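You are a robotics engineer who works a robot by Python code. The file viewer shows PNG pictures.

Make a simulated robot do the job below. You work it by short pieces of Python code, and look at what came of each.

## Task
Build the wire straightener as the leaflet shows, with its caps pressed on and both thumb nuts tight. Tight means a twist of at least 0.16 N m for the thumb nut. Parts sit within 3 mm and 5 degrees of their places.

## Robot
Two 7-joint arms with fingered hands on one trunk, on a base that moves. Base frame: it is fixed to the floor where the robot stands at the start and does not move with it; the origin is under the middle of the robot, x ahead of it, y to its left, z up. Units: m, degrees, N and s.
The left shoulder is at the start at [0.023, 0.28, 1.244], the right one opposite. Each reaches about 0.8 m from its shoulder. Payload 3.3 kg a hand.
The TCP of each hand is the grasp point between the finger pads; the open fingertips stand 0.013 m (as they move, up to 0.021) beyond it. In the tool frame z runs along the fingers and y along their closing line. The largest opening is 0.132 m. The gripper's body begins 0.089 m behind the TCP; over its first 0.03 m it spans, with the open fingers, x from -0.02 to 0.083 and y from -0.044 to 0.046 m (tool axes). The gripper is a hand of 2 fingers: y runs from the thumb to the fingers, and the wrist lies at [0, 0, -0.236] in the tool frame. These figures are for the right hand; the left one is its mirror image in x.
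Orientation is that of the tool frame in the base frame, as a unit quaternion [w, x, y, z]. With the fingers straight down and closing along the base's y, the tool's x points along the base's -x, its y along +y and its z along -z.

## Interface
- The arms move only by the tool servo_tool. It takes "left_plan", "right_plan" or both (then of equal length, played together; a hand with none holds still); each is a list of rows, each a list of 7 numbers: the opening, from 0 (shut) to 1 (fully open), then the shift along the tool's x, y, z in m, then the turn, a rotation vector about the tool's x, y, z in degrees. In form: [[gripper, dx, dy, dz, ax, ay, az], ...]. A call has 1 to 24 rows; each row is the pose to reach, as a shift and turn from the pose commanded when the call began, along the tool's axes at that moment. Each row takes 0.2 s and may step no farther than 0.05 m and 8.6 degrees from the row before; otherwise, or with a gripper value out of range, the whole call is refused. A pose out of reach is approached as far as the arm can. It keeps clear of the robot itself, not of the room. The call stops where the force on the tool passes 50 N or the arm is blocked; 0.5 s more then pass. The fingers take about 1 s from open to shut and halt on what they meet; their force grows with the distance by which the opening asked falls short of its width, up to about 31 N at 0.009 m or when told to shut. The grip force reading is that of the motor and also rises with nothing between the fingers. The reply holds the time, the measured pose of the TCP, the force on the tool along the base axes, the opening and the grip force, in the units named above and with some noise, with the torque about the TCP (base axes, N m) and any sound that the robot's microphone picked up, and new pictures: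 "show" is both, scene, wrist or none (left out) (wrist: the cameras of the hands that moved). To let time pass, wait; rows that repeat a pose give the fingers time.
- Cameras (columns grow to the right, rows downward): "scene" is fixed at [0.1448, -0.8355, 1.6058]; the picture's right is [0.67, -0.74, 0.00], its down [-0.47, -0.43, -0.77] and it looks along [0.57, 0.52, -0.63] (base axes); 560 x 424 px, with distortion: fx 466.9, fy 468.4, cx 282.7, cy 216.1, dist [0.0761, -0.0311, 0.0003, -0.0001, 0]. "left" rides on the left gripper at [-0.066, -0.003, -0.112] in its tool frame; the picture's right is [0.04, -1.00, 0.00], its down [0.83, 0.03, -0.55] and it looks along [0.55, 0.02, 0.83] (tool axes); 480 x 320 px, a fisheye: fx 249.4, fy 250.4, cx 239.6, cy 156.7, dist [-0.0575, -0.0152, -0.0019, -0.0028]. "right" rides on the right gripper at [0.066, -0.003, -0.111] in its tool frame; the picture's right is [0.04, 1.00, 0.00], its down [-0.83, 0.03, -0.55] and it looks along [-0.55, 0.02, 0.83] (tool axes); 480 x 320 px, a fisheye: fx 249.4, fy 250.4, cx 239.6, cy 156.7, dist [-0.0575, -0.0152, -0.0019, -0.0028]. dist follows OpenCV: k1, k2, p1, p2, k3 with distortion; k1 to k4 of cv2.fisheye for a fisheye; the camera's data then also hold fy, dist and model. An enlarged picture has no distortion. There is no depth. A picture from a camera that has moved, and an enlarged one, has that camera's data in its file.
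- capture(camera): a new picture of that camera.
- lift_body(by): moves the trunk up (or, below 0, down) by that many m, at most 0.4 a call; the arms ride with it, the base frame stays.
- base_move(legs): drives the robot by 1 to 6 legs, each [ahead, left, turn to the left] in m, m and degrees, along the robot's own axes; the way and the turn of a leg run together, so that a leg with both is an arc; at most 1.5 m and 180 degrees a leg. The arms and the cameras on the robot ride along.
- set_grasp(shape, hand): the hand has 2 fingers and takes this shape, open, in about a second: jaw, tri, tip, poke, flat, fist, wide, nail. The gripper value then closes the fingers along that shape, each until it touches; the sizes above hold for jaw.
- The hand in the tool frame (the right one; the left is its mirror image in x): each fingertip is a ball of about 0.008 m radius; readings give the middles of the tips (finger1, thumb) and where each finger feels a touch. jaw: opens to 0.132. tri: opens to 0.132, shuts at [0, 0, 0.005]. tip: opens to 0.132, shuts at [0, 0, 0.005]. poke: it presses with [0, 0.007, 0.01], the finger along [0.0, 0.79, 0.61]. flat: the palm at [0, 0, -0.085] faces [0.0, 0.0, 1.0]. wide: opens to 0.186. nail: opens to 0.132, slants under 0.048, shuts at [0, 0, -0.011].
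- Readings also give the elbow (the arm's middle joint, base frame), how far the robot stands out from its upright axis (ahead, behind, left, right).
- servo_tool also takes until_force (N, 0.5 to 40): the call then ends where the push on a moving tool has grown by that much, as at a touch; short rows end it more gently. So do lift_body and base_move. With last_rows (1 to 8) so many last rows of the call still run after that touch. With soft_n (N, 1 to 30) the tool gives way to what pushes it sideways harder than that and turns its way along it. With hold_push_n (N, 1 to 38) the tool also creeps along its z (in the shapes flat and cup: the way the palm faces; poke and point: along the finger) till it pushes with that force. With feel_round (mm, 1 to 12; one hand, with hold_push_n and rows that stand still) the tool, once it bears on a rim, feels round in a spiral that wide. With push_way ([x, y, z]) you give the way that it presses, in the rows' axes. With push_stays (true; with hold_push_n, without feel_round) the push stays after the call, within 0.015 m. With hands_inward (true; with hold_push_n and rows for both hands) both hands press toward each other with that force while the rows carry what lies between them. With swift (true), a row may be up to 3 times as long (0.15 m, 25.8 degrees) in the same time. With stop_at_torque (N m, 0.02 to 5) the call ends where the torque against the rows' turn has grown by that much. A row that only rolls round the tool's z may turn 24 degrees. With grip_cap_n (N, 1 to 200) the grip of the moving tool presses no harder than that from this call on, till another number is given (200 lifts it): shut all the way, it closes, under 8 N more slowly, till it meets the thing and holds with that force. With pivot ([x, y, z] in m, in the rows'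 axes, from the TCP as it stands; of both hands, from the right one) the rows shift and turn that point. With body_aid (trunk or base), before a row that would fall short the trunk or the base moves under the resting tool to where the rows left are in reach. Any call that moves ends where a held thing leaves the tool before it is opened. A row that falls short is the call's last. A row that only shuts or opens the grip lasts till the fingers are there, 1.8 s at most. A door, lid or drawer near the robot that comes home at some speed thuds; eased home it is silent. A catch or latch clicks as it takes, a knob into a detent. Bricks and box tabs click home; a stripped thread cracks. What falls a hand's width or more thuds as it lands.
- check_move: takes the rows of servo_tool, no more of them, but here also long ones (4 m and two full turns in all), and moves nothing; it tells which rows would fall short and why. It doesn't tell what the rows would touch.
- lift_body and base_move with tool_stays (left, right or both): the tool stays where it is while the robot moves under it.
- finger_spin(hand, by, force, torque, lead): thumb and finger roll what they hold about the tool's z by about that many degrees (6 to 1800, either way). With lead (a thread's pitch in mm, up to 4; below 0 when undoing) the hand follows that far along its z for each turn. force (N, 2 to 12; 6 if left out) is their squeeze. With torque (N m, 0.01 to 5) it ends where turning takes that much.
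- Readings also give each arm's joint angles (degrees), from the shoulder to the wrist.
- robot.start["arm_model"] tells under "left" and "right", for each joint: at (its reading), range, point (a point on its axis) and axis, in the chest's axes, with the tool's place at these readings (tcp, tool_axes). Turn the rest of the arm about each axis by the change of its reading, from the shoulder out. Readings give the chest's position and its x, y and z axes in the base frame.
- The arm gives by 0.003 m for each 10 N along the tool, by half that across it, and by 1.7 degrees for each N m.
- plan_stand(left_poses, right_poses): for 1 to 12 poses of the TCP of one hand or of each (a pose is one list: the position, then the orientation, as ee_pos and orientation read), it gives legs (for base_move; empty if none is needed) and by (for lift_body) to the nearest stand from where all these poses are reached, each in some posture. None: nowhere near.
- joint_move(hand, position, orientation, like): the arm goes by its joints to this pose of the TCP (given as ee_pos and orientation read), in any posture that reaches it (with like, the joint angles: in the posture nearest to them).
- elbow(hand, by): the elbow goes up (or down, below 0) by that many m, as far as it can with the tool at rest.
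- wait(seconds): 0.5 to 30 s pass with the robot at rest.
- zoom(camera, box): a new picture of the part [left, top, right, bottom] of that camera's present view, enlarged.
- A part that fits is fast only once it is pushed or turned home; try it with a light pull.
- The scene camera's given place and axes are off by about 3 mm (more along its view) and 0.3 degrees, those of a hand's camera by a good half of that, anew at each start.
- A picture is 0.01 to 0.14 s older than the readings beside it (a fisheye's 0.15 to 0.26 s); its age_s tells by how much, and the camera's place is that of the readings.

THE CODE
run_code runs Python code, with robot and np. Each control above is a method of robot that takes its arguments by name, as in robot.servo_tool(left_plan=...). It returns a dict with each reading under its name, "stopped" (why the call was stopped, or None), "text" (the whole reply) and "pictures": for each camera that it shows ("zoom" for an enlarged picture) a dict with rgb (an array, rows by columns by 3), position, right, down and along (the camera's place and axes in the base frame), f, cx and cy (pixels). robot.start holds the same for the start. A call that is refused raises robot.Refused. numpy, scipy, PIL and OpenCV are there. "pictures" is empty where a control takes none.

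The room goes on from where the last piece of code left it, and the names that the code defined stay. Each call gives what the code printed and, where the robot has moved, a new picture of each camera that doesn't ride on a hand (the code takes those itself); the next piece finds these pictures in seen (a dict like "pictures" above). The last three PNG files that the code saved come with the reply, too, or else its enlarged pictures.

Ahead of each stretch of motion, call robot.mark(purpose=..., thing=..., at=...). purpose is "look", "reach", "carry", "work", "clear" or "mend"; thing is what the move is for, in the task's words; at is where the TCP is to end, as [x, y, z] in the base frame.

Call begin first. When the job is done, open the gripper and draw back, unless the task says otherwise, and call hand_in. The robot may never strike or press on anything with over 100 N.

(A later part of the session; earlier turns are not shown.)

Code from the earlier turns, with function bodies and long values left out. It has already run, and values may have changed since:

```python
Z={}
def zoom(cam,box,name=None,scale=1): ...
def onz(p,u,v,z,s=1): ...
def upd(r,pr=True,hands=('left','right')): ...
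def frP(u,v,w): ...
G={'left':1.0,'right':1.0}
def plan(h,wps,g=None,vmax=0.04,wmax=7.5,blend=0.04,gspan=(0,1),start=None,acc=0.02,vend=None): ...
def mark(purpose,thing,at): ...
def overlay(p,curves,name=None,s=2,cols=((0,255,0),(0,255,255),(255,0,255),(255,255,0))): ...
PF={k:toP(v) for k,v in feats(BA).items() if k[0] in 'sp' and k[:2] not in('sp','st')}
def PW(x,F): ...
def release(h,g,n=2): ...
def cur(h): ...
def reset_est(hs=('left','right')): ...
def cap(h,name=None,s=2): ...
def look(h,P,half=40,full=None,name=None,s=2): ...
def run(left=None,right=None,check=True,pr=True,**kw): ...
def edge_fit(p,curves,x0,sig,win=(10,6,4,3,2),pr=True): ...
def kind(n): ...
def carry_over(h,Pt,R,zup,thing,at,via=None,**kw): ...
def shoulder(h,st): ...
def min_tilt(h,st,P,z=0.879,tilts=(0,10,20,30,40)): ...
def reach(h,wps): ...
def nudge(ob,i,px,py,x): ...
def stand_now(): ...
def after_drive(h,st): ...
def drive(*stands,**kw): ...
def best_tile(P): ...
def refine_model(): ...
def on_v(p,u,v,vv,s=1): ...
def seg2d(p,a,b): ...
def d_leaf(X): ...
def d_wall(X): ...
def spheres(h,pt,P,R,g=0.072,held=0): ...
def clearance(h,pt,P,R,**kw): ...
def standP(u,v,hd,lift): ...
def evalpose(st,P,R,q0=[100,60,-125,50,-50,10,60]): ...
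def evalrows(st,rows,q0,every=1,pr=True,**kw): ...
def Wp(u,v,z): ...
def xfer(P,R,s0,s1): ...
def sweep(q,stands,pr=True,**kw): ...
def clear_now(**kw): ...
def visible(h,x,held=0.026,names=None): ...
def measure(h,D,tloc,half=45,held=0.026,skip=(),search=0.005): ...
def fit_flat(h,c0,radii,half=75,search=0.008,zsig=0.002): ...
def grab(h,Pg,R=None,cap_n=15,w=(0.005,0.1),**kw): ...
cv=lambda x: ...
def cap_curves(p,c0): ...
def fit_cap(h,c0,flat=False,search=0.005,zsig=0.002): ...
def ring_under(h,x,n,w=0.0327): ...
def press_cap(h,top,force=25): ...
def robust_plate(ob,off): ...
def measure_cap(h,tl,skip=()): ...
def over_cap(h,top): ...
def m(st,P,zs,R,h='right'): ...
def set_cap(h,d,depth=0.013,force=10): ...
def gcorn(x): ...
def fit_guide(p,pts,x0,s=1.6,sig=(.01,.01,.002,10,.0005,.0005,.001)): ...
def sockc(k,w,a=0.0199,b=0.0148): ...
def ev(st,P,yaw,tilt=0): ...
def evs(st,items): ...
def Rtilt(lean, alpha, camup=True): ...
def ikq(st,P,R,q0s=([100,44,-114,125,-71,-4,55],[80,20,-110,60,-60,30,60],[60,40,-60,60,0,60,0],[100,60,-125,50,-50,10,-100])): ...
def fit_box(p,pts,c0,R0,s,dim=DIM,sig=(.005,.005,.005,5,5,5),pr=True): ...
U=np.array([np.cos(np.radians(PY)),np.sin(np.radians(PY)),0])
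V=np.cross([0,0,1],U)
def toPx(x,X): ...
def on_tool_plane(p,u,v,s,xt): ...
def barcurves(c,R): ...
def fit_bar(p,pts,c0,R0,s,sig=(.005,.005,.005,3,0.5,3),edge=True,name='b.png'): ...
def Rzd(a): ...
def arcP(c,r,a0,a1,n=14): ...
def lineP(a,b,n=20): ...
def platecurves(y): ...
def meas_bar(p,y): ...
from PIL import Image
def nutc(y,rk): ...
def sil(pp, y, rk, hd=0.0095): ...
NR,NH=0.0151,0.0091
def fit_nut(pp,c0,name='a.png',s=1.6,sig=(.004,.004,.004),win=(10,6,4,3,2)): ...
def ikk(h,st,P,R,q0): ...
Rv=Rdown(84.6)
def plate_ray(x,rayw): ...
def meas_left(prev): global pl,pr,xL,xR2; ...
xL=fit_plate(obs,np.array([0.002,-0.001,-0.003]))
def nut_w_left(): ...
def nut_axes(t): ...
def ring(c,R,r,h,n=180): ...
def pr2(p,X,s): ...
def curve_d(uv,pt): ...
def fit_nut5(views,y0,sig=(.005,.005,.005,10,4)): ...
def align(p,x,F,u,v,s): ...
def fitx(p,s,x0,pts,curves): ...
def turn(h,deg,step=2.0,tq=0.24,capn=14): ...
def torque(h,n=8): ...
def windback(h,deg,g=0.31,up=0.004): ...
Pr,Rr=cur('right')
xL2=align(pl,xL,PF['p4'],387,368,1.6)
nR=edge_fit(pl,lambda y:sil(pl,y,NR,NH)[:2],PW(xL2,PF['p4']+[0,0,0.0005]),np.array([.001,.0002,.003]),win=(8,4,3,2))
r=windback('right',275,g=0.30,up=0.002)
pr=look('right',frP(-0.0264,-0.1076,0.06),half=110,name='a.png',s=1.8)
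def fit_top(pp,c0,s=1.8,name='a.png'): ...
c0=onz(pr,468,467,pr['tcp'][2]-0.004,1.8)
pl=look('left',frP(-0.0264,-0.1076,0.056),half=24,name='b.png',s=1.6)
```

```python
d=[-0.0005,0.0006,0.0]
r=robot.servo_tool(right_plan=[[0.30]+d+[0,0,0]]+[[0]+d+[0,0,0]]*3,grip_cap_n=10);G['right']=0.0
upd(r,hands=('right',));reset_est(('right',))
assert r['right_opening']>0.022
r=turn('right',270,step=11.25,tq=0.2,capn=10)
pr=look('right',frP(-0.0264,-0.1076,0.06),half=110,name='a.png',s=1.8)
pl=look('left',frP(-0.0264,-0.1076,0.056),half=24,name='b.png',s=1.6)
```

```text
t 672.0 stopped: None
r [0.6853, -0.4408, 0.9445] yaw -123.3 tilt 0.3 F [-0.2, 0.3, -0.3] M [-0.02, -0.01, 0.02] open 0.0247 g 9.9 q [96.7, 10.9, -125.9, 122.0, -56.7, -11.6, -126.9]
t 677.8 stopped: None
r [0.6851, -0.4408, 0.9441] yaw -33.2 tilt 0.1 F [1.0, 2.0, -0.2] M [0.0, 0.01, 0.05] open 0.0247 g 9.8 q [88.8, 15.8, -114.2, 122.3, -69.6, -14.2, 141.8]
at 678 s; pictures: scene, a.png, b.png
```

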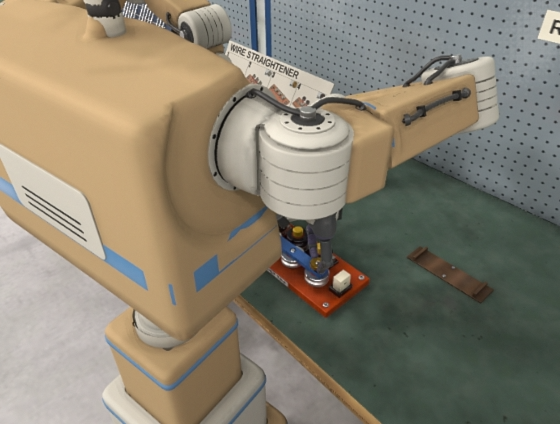

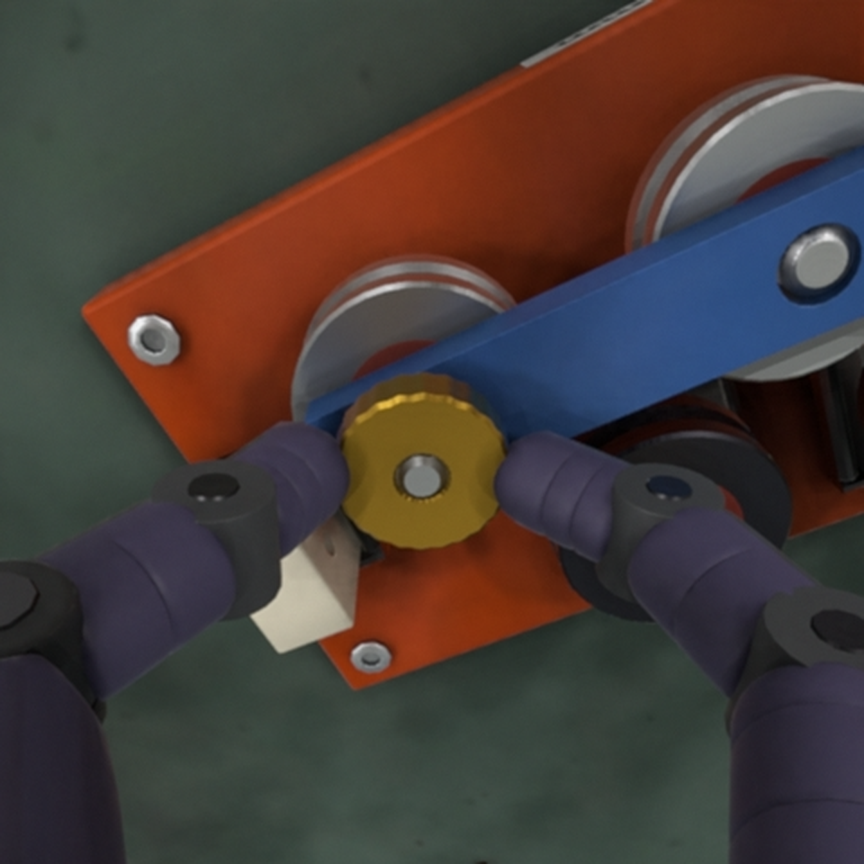

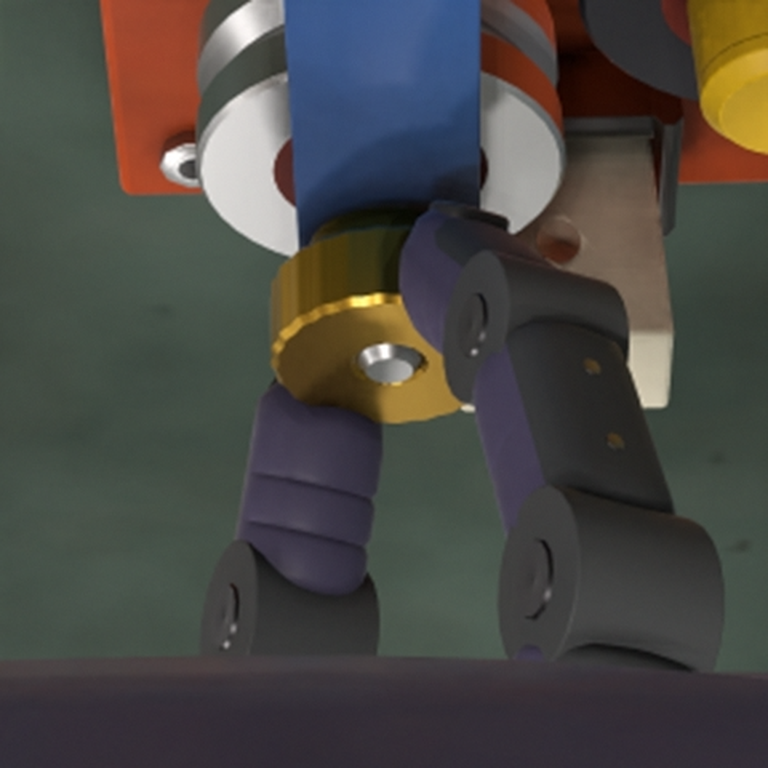

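```python
nR=edge_fit(pl,lambda y:sil(pl,y,NR,NH)[:2],PW(xL2,PF['p4']+[0,0,-0.0004]),np.array([.0005,.0002,.003]),win=(4,3,2))
print('nut top w',toPx(xL2,nR))
r=windback('right',300,g=0.30,up=0.002)
pr=look('right',frP(-0.0264,-0.1076,0.06),half=110,name='a.png',s=1.8)
pl=look('left',frP(-0.0264,-0.1076,0.056),half=24,name='b.png',s=1.6)
```

```text
edge fit med res 0.30 px
nut top w [-0.026  -0.1075  0.0594]
t 682.1 stopped: None
r [0.6844, -0.4418, 0.945] yaw -93.4 tilt 0.5 F [-0.6, -0.2, -0.9] M [0.01, 0.04, 0.0] open 0.0379 g 0.0 q [99.2, 9.3, -129.3, 122.6, -52.9, -11.1, -156.0]
at 682 s; pictures: scene, a.png, b.png
```

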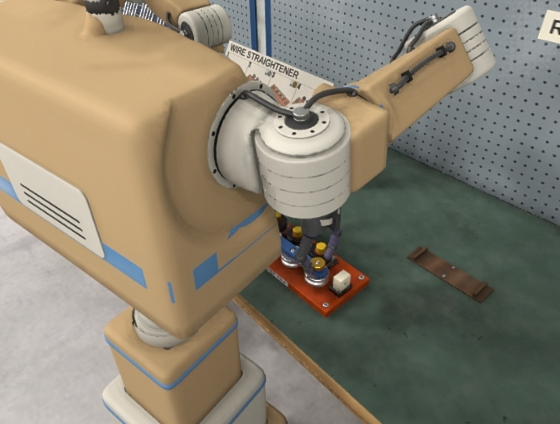

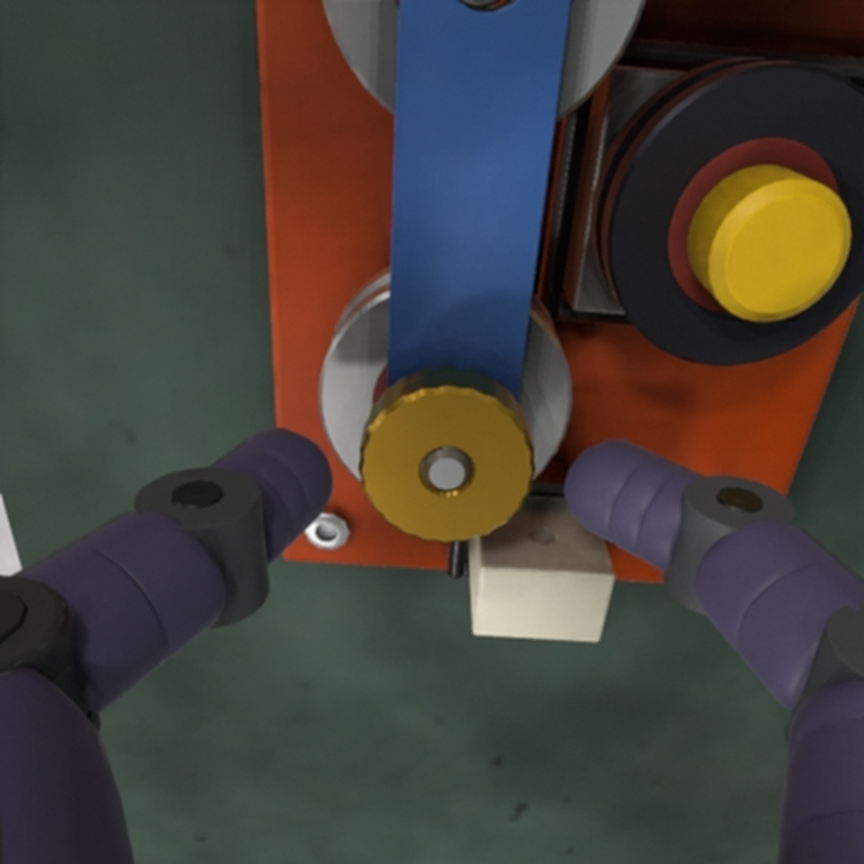

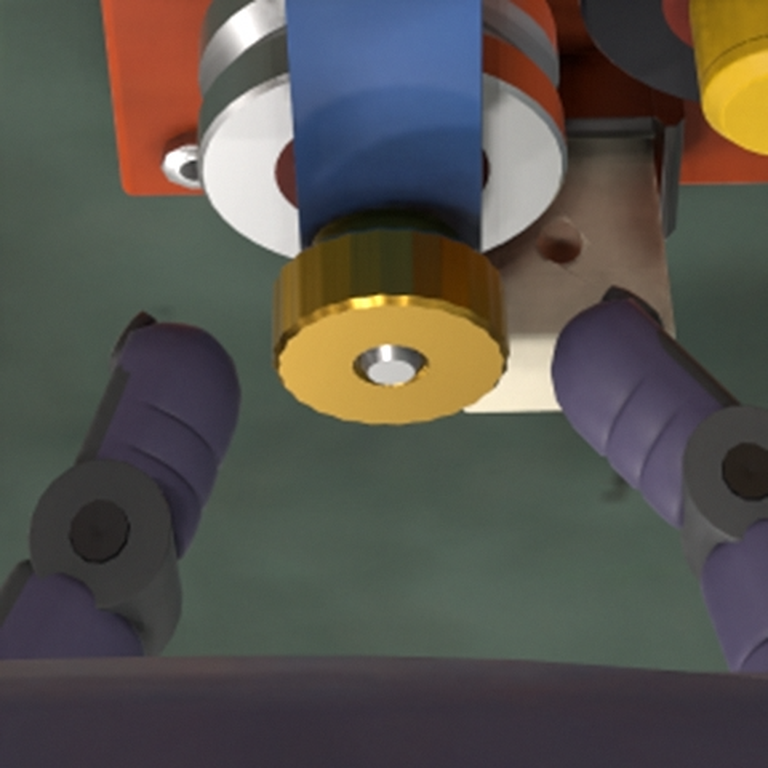

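```python
for dz in(0.004,0.006,0.008):
    c0=onz(pr,447,469,pr['tcp'][2]-dz,1.8);print(dz,pr['Rt'].T@(c0-pr['tcp'])*1000,'hand rel nut U,V',(pr['tcp']-c0)@U*1000,(pr['tcp']-c0)@V*1000)
nt=fit_top(pr,onz(pr,447,469,pr['tcp'][2]-0.007,1.8))
c=PW(xL2,PF['p4']);b0=pr2(pl,c,1.6);print(pr2(pl,c+[0,0,0.001],1.6)-b0,pr2(pl,c+V*0.001,1.6)-b0,pr2(pl,c+U*0.001,1.6)-b0)
```

```text
0.004 [3.2872 0.4102 3.9866] hand rel nut U,V -0.26402343812196843 -3.2858615546605137
0.006 [2.1904 0.4743 5.9895] hand rel nut U,V -0.3491792133277844 -2.185233714762562
0.008 [1.0937 0.5384 7.9924] hand rel nut U,V -0.43433498853349484 -1.0846058748645442
edge fit med res 0.26 px
nut top [ 0.6849 -0.4403  0.9385] in tool mm [1.6 0.5 6.5]
[[0.3061 7.9644]] [[-0.1337 -4.1968]] [[ 7.8834 -0.1826]]
at 682 s; pictures: a.png
```

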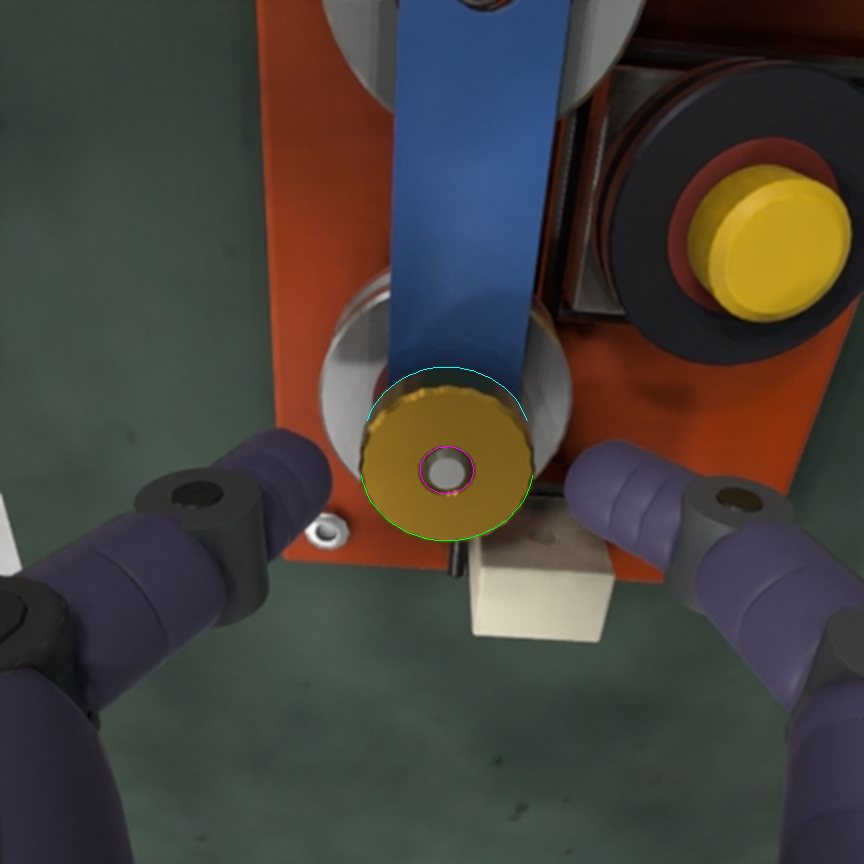

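```python
d=[0.0018,0.0004,0.0023]
r=robot.servo_tool(right_plan=[[0.30]+d+[0,0,0]]*2);upd(r,hands=('right',));reset_est(('right',))
pr=look('right',frP(-0.0264,-0.1076,0.06),half=110,name='a.png',s=1.8)
nt=fit_top(pr,pr['tcp']+pr['Rt']@np.array([0,0.0003,0.004]))
e=pr['Rt'].T@(nt-pr['tcp'])
pl=look('left',frP(-0.0264,-0.1076,0.056),half=24,name='b.png',s=1.6)
```

```text
t 683.4 stopped: None
r [0.6862, -0.4384, 0.9423] yaw -93.5 tilt 0.4 F [-0.4, -0.4, -1.1] M [0.0, -0.02, 0.01] open 0.0379 g 0.0 q [98.8, 9.0, -129.3, 121.8, -52.8, -11.1, -156.1]
edge fit med res 0.32 px
nut top [ 0.686  -0.4393  0.9388] in tool mm [-0.9 -0.1  3.5]
at 683 s; pictures: scene, a.png, b.png
```

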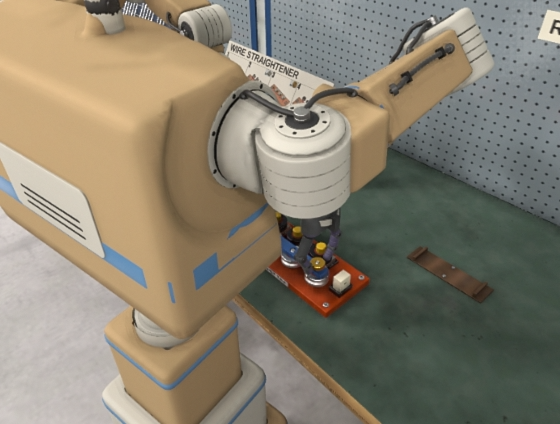

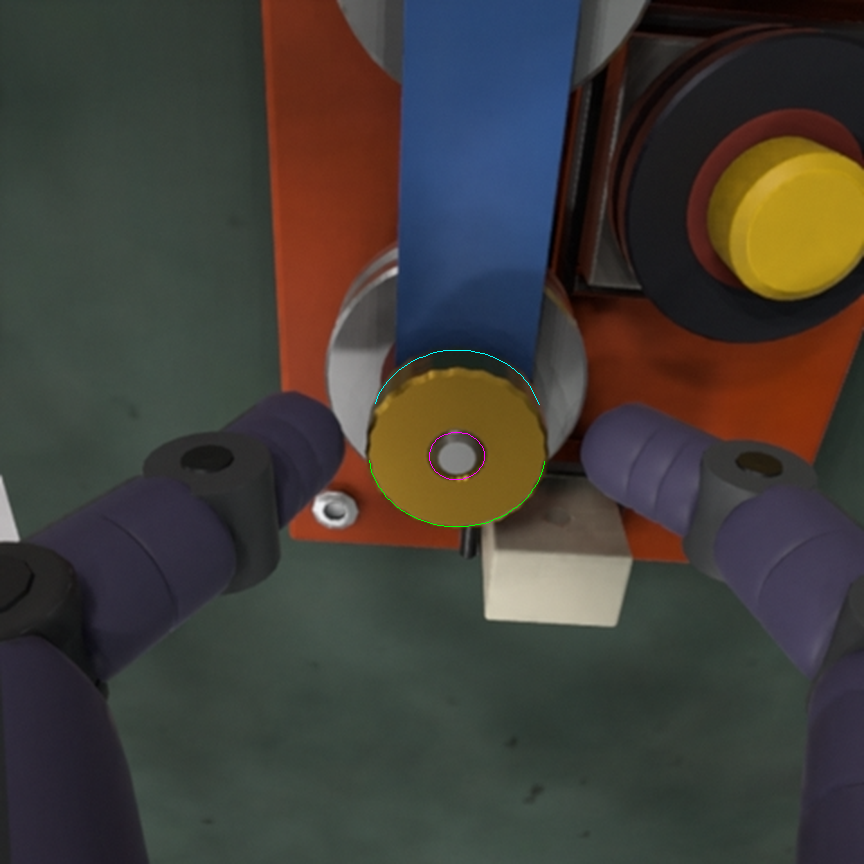

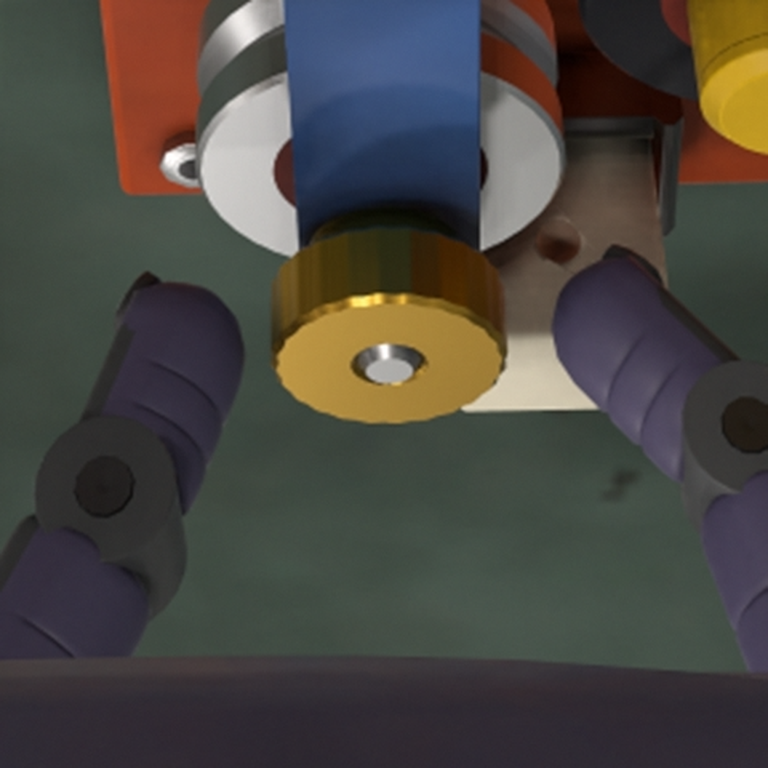

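```python
d=[-0.0006,0.0,0.0]
r=robot.servo_tool(right_plan=[[0]+d+[0,0,0]]*3,grip_cap_n=13);G['right']=0.0
upd(r,hands=('right',));reset_est(('right',))
assert r['right_opening']>0.021
r=turn('right',132,step=6,tq=0.15,capn=13)
for k in range(2):
    if r['stopped'] is None and r['right_ft_torque'][2]<0.1:
        r=turn('right',54,step=2.25,tq=0.24-max(0,min(0.06,r['right_ft_torque'][2]-0.03)),capn=13)
print(r.get('right_touch'))
pr=look('right',frP(-0.0264,-0.1076,0.06),half=110,name='a.png',s=1.8)
pl=look('left',frP(-0.0264,-0.1076,0.056),half=24,name='b.png',s=1.6)
```

```text
t 684.7 stopped: None
r [0.6867, -0.4397, 0.9426] yaw -93.5 tilt 0.4 F [0.3, 0.1, 0.7] M [-0.02, -0.02, -0.01] open 0.0237 g 12.8 q [98.7, 9.0, -129.4, 121.8, -52.8, -11.2, -156.1]
t 689.8 stopped: stopped in row 22 (right hand): the torque grew by the amount asked; the commanded pose is now the measured one
r [0.6843, -0.4403, 0.9421] yaw 136.0 tilt 0.2 F [-2.4, 1.0, 0.0] M [0.01, 0.0, 0.16] open 0.0236 g 13.1 q [91.6, 14.4, -118.7, 121.8, -64.6, -13.1, -27.6]
['stopped in row 22 (right hand): the torque grew by the amount asked; the commanded pose is now the measured one']
[[-0.0009, 0.0151, 0.0054], [0.0003, -0.015, 0.004]]
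at 690 s; pictures: scene, a.png, b.png
```

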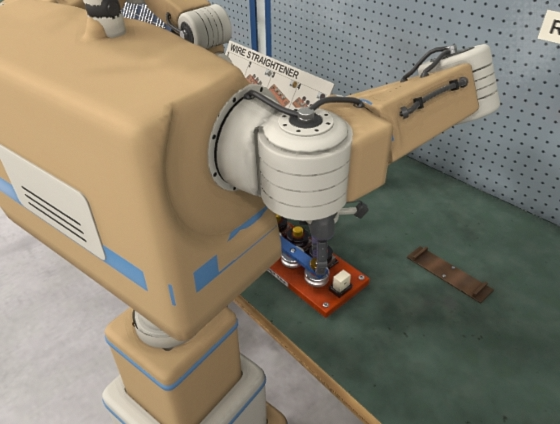

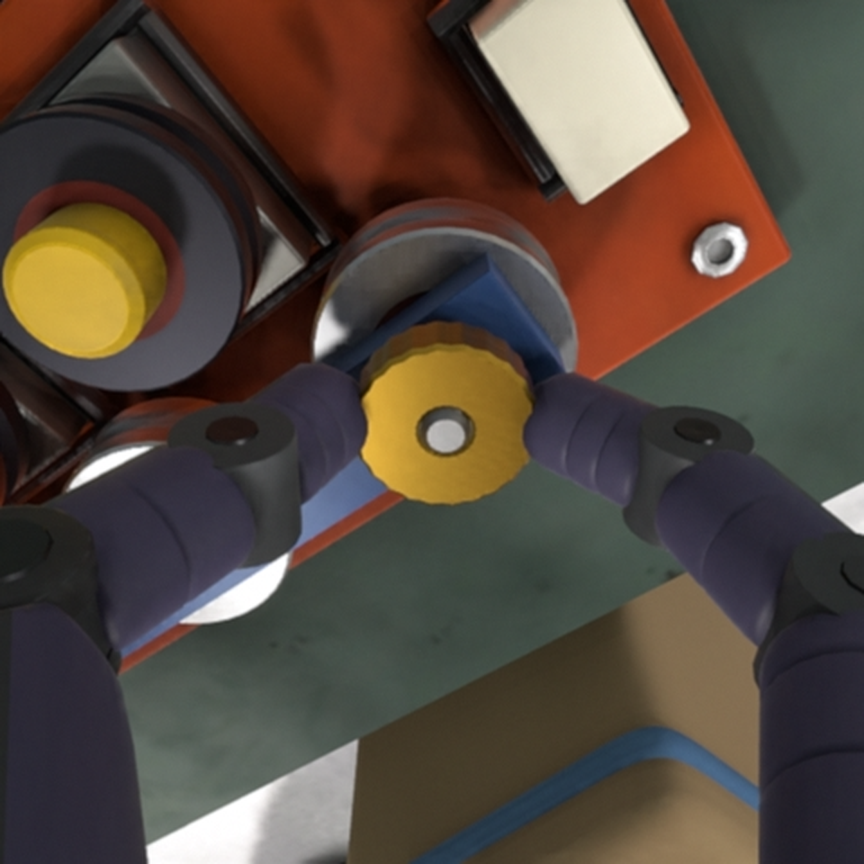

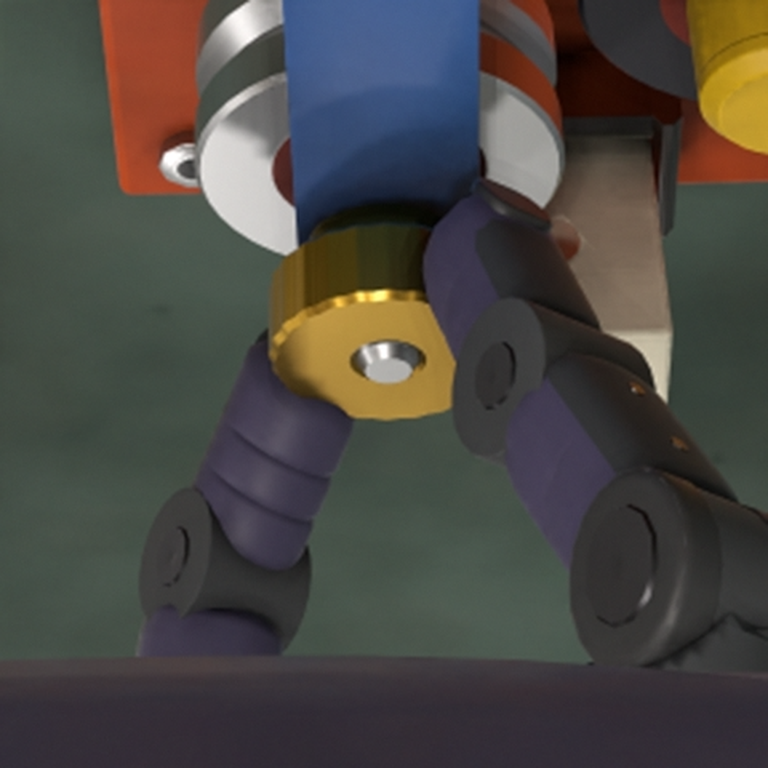

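```python
r=turn('right',30,step=1.25,tq=0.085,capn=14)
print(r.get('right_touch'))
v=[robot.wait(seconds=0.5) for i in range(3)];print([w['right_ft_torque'] for w in v],[w.get('right_mean force') for w in v])
pr=look('right',frP(-0.0264,-0.1076,0.06),half=110,name='a.png',s=1.8)
pl=look('left',frP(-0.0264,-0.1076,0.056),half=24,name='b.png',s=1.6)
```

```text
t 696.9 stopped: None
r [0.685, -0.4396, 0.9416] yaw 106.1 tilt 0.6 F [-1.6, -3.1, 0.9] M [0.02, 0.05, 0.16] open 0.024 g 13.8 q [89.7, 15.4, -116.0, 121.3, -67.4, -13.2, 1.3]
[[-0.0006, 0.0154, 0.0051], [0.0001, -0.0149, 0.0039]]
[[-0.04, 0.0, 0.16], [-0.01, 0.0, 0.23], [-0.05, -0.03, 0.18]] [[-1.24, -2.16, -0.21], [-1.9, -1.87, 0.04], [-2.01, -1.78, -0.14]]
at 698 s; pictures: scene, a.png, b.png
```

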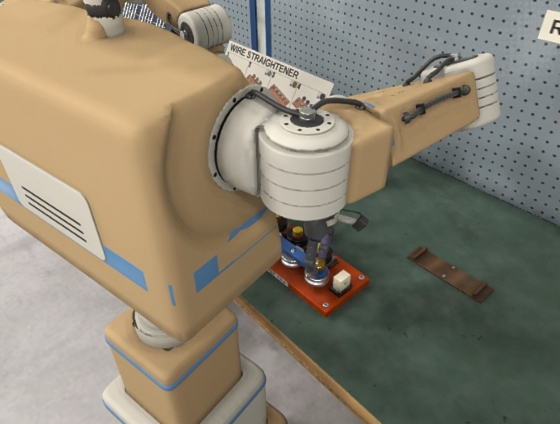

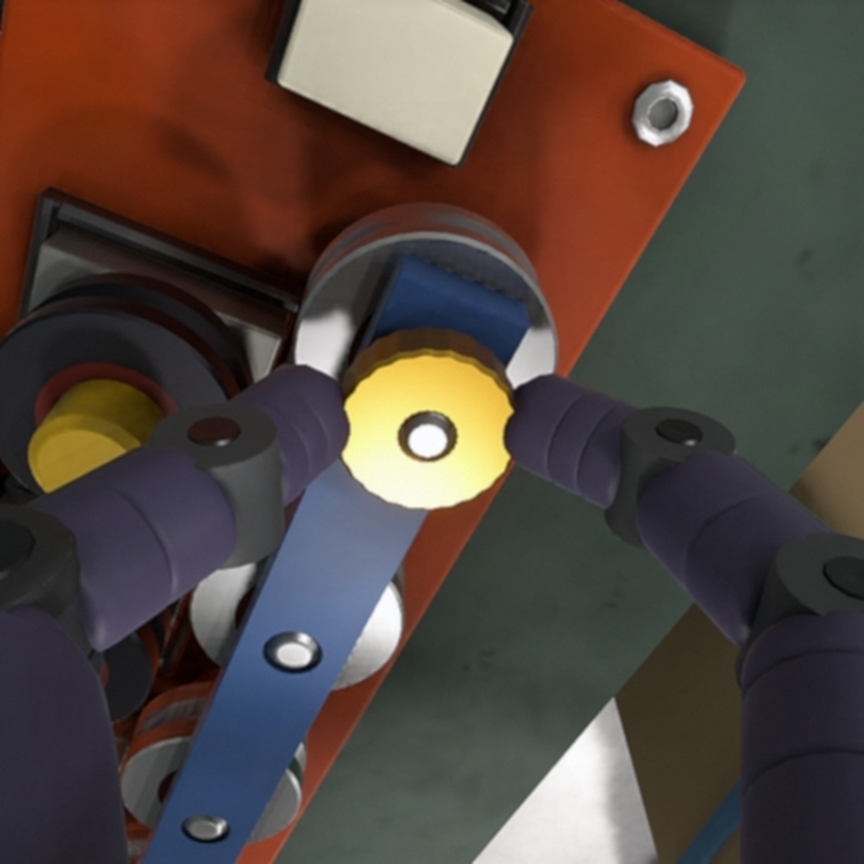

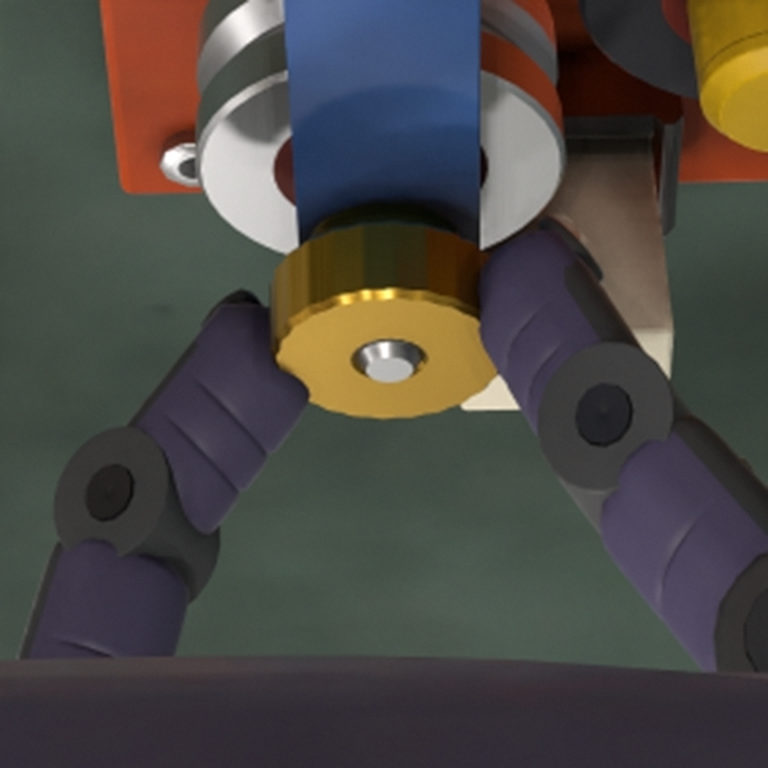

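```python
pa=look('left',frP(-0.0264,-0.1076,0.056),half=16,name='a.png',s=1.6)
r=robot.servo_tool(right_plan=[[0,0,0,0,0,0,0]]*2,grip_cap_n=25);upd(r,hands=('right',))
r=turn('right',22,step=1.0,tq=0.075,capn=25)
print(r.get('right_touch'))
v=[robot.wait(seconds=0.5) for i in range(3)];print([w['right_ft_torque'] for w in v],[w.get('right_mean force') for w in v])
pb=look('left',frP(-0.0264,-0.1076,0.056),half=16,name='b.png',s=1.6)
```

```text
t 698.9 stopped: None
r [0.6853, -0.4395, 0.9413] yaw 106.1 tilt 0.6 F [-0.2, -1.3, 0.7] M [-0.05, 0.0, 0.23] open 0.024 g 25.0 q [89.7, 15.4, -116.1, 121.2, -67.3, -13.2, 1.2]
t 701.0 stopped: stopped in row 5 (right hand): the torque grew by the amount asked; the commanded pose is now the measured one
r [0.6851, -0.4396, 0.9414] yaw 102.1 tilt 0.6 F [0.4, -0.7, 0.3] M [-0.04, 0.01, 0.23] open 0.0236 g 25.1 q [89.4, 15.7, -115.7, 121.5, -67.7, -13.6, 5.4]
['stopped in row 5 (right hand): the torque grew by the amount asked; the commanded pose is now the measured one']
[[-0.0002, 0.0153, 0.0058], [-0.0004, -0.0142, 0.0049]]
[[-0.04, 0.0, 0.26], [0.03, 0.02, 0.25], [-0.03, -0.02, 0.25]] [[1.21, -0.61, 0.36], [0.9, -0.52, 0.0], [1.01, -0.33, -0.33]]
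at 703 s; pictures: scene, a.png, b.png
```

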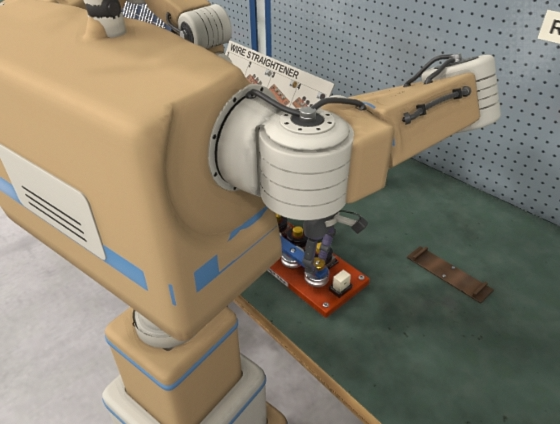

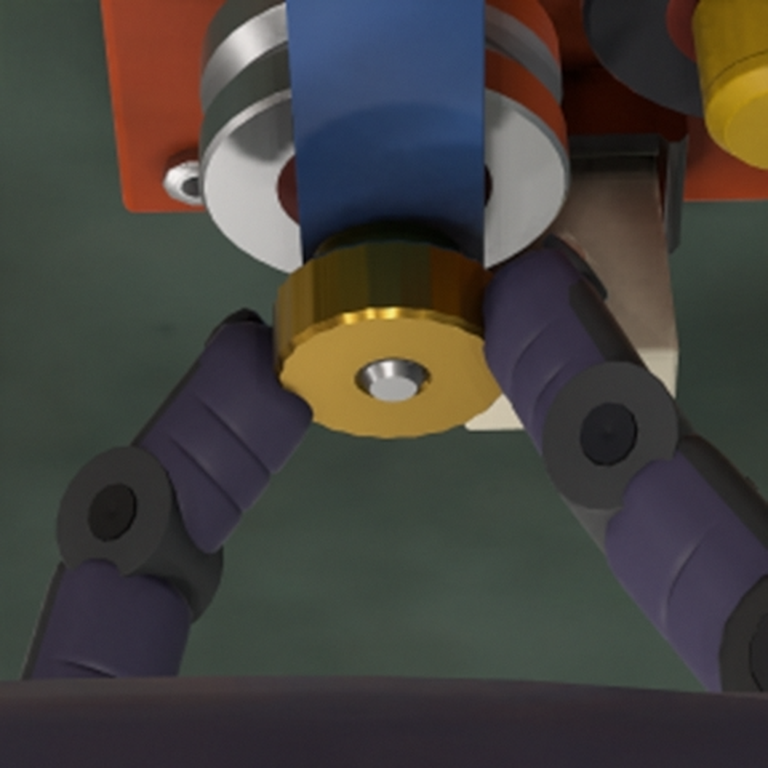

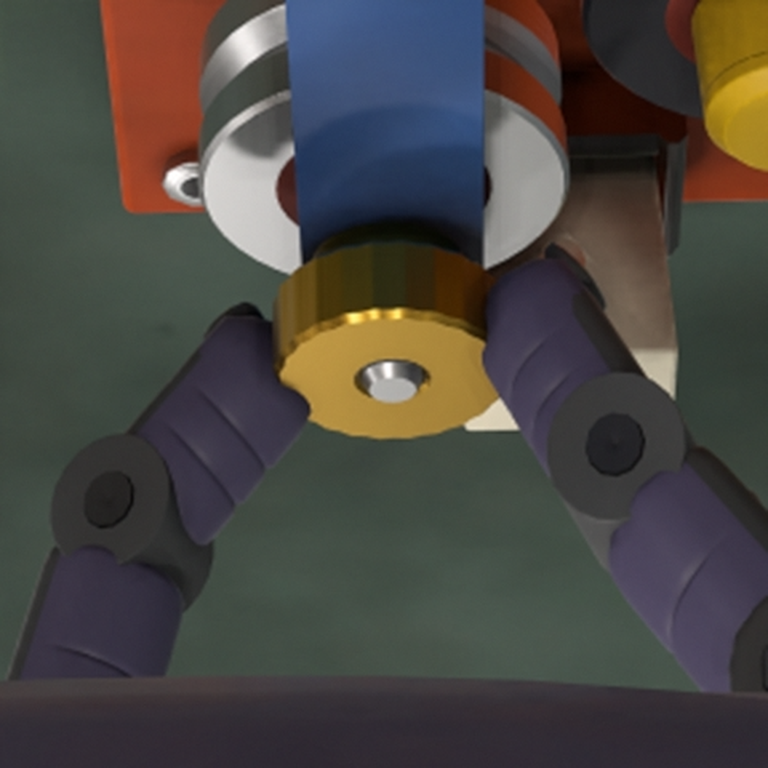

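```python
Pend=Wp(0.03,-0.19,1.02)
mark('clear','thumb nut',Pend)
r=run(right=release('right',0.33,3))
assert r['right_opening']>0.038 and r['right_grasp_force']<2
Pr,Rr=cur('right')
rows=plan('right',[(Pr+[0,0,0.035],Rr),(Pend,Rv)],g=0.5,gspan=(0.4,1),vmax=0.03,acc=0.012,blend=0.02)
r=run(right=rows)
pr=look('right',frP(0,-0.03,0.03),half=100,name='a.png',s=1.9)
pl=look('left',frP(0,0.03,0.03),half=100,name='b.png',s=1.9)
z=zoom('scene',[262,205,382,320],'c.png')
```

```text
t 703.9 stopped: None
r [0.6849, -0.4395, 0.9413] yaw 101.6 tilt 0.5 F [0.2, 1.6, -0.5] M [0.01, 0.0, 0.03] open 0.0441 g 0.0 q [89.3, 15.7, -115.7, 121.5, -67.7, -13.6, 5.8]
t 705.8 stopped: None
r [0.7301, -0.5287, 1.0214] yaw 84.2 tilt 0.4 F [0.4, -0.1, 0.3] M [0.0, -0.02, 0.02] open 0.0652 g 0.1 q [104.6, 36.9, -113.4, 128.9, -71.3, -0.5, 9.5]
at 706 s; pictures: scene, a.png, b.png, c.png
```

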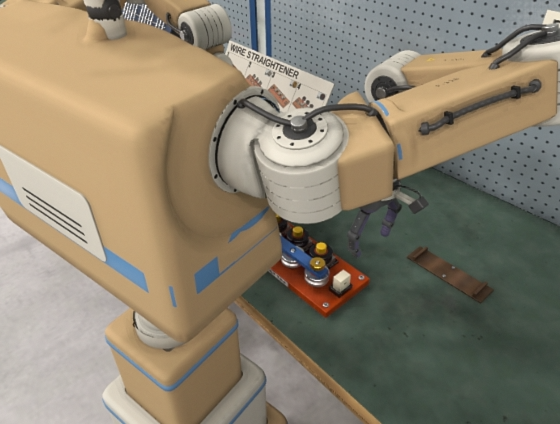

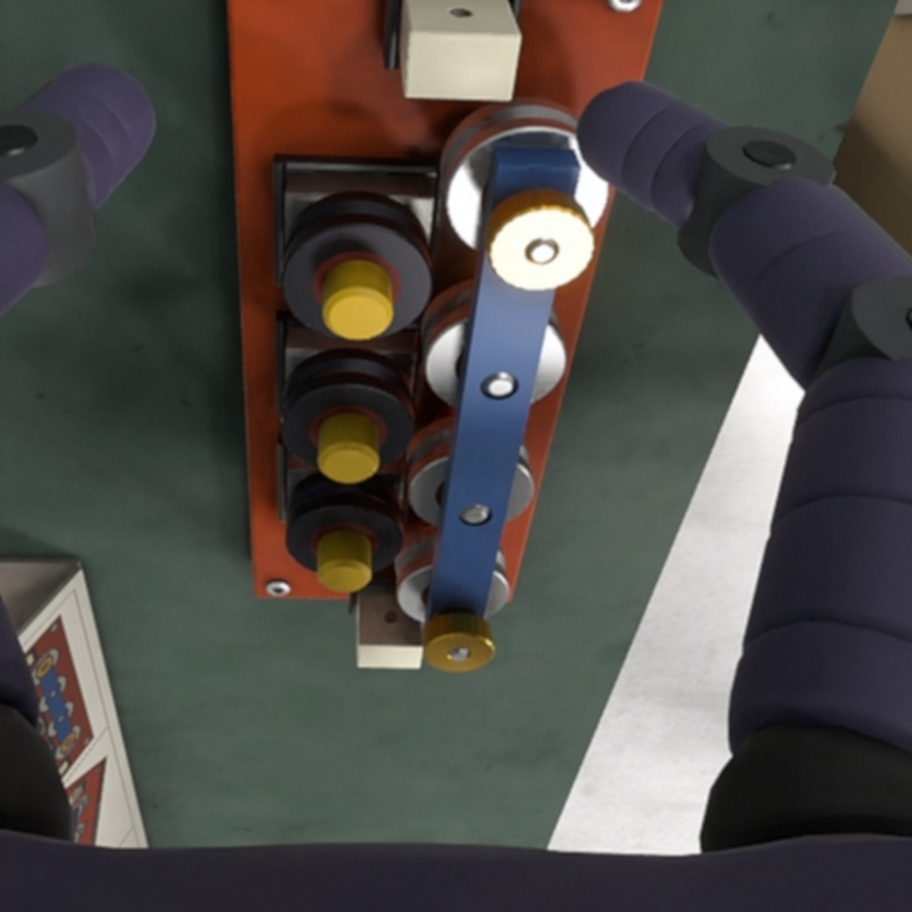

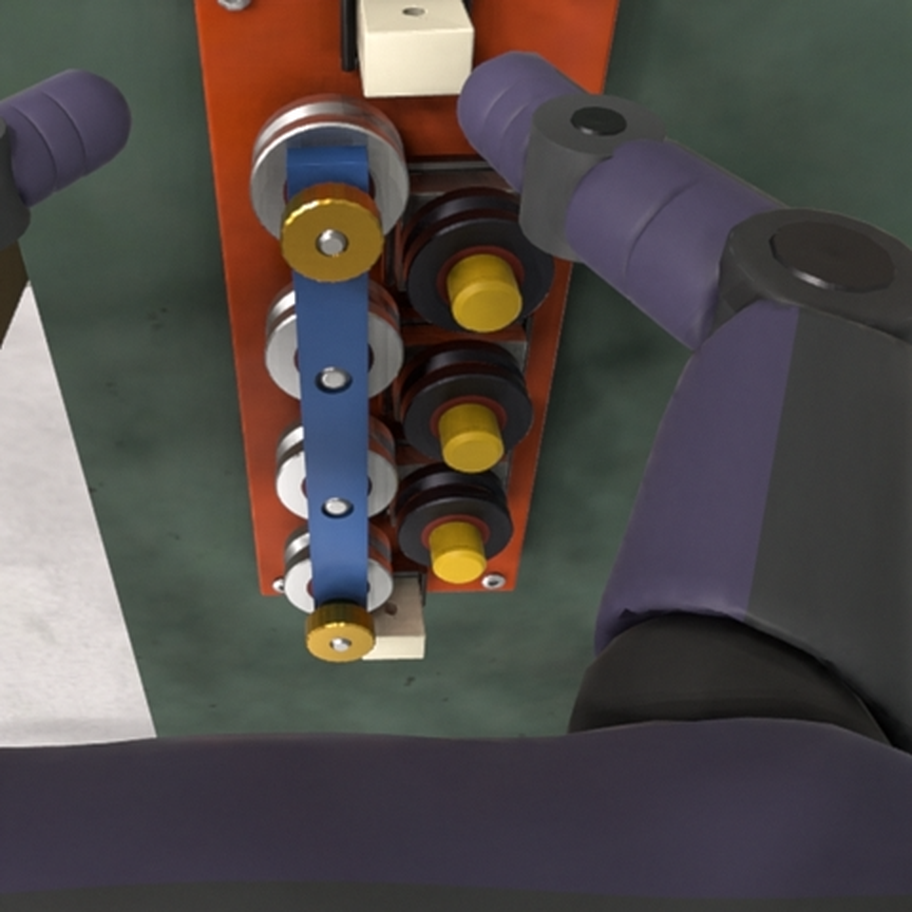

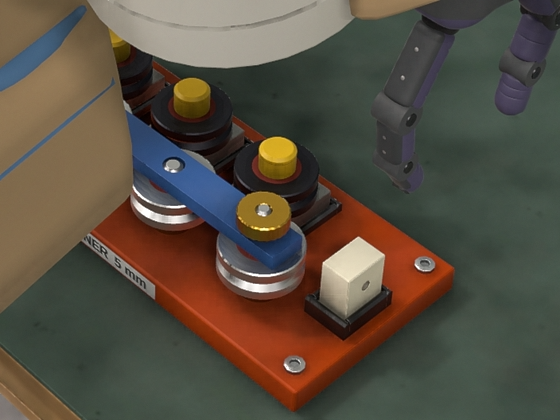

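```python
print(list(Z.keys()))
a=look('left',frP(-0.01,0.135,0.03),half=48,name='t1.png',s=1)
b=look('right',frP(-0.01,-0.135,0.03),half=48,name='t2.png',s=1)
c=look('left',frP(-0.01,-0.10,0.04),half=26,name='t3.png',s=1)
d=look('right',frP(-0.01,0.10,0.04),half=26,name='t4.png',s=1)
Image.fromarray(np.vstack([np.hstack([a['rgb'],b['rgb']]),np.hstack([c['rgb'],d['rgb']])])).save('a.png')
cap('left','b.png')
z=zoom('scene',[215,35,345,125],'c.png')
```

```text
['l1', 'l2', 'l3', 'l4', 'l5', 'l6', 'a', 'b', 'c', 'd', 'r1', 'r2', 'e', 'lb', 'rb', 'rr', 'sR1', 'sR2', 'sL', 'La', 'Lb', 'Ra', 'Ls', 'L1', 'L2', 'L3', 'L4', 'L4w', 'Rb', 'L5', 'L6', 'Rc', 'R2', 'R3', 'R4', 'R5', 'Lx', 'R6', 'B1', 'Rp', 'H', 'K1', 'K2', 'G2', 'K3', 'B2', 'N2', 'S1', 'TH', 'C1', 'G2b', 'G2h', 'G2o', 'G2o2', 'G2f', 'G2fs', 'G2p', 'G2p2', 'G2p3', 'G2o3', 'G2o4', 'G1', 'G1h', 'G1o', 'B0', 'B3', 'B4', 'B5', 'B6', 'B7', 'B8', 'N2a', 'N2b', 'N2c', 'N2d', 'N1a', 'N2e', 'N1b', 'N1c', 'N1d', 'N1e']
at 706 s; pictures: a.png, b.png, c.png
```

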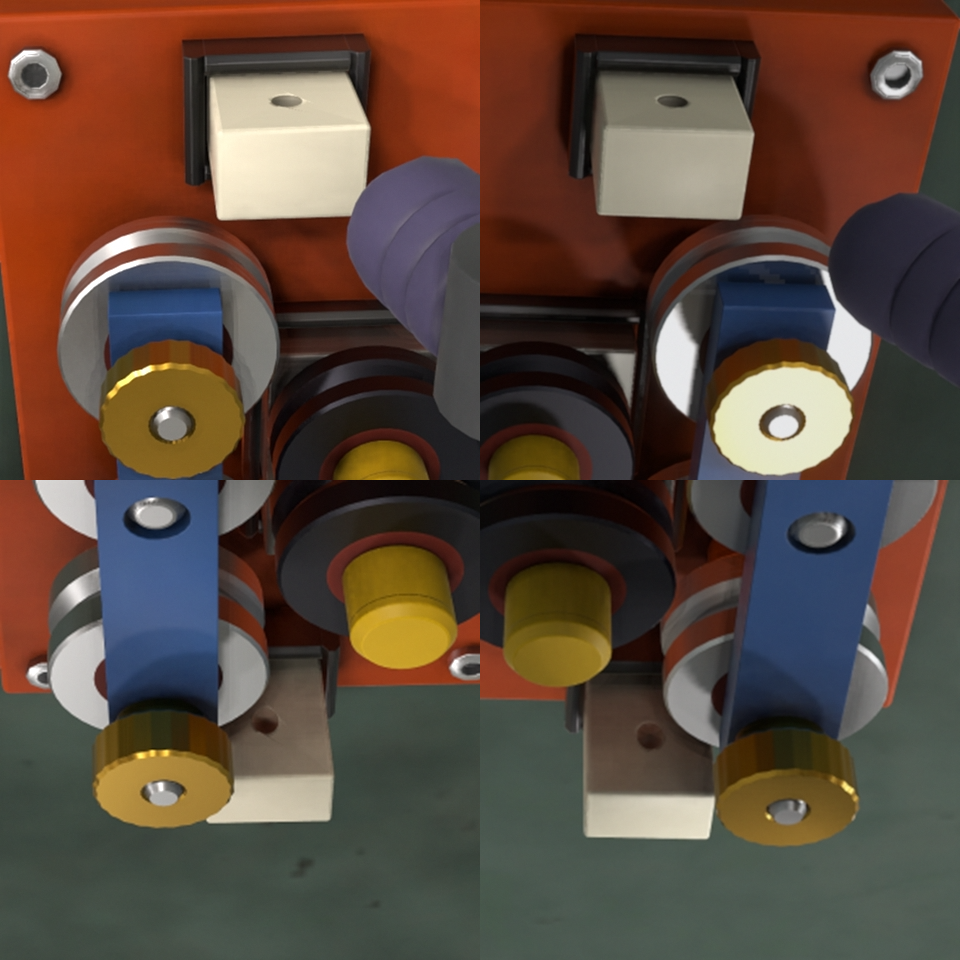

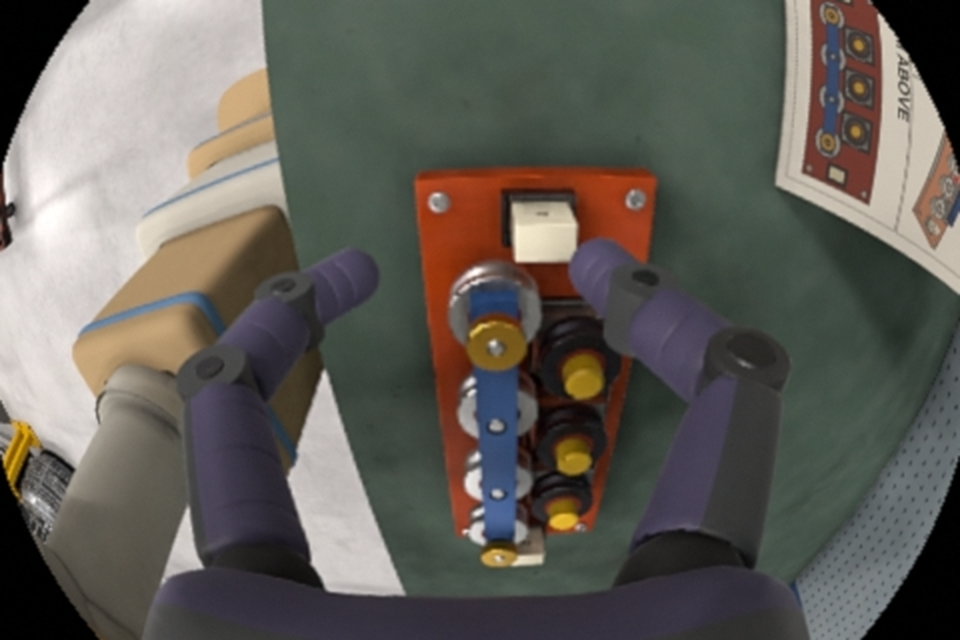

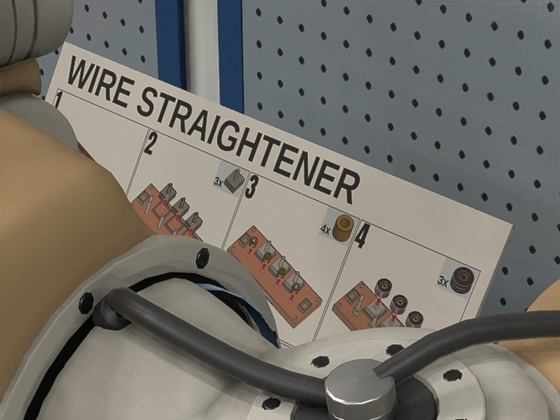

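Request:
hand_in()

```text
Handed in.
```

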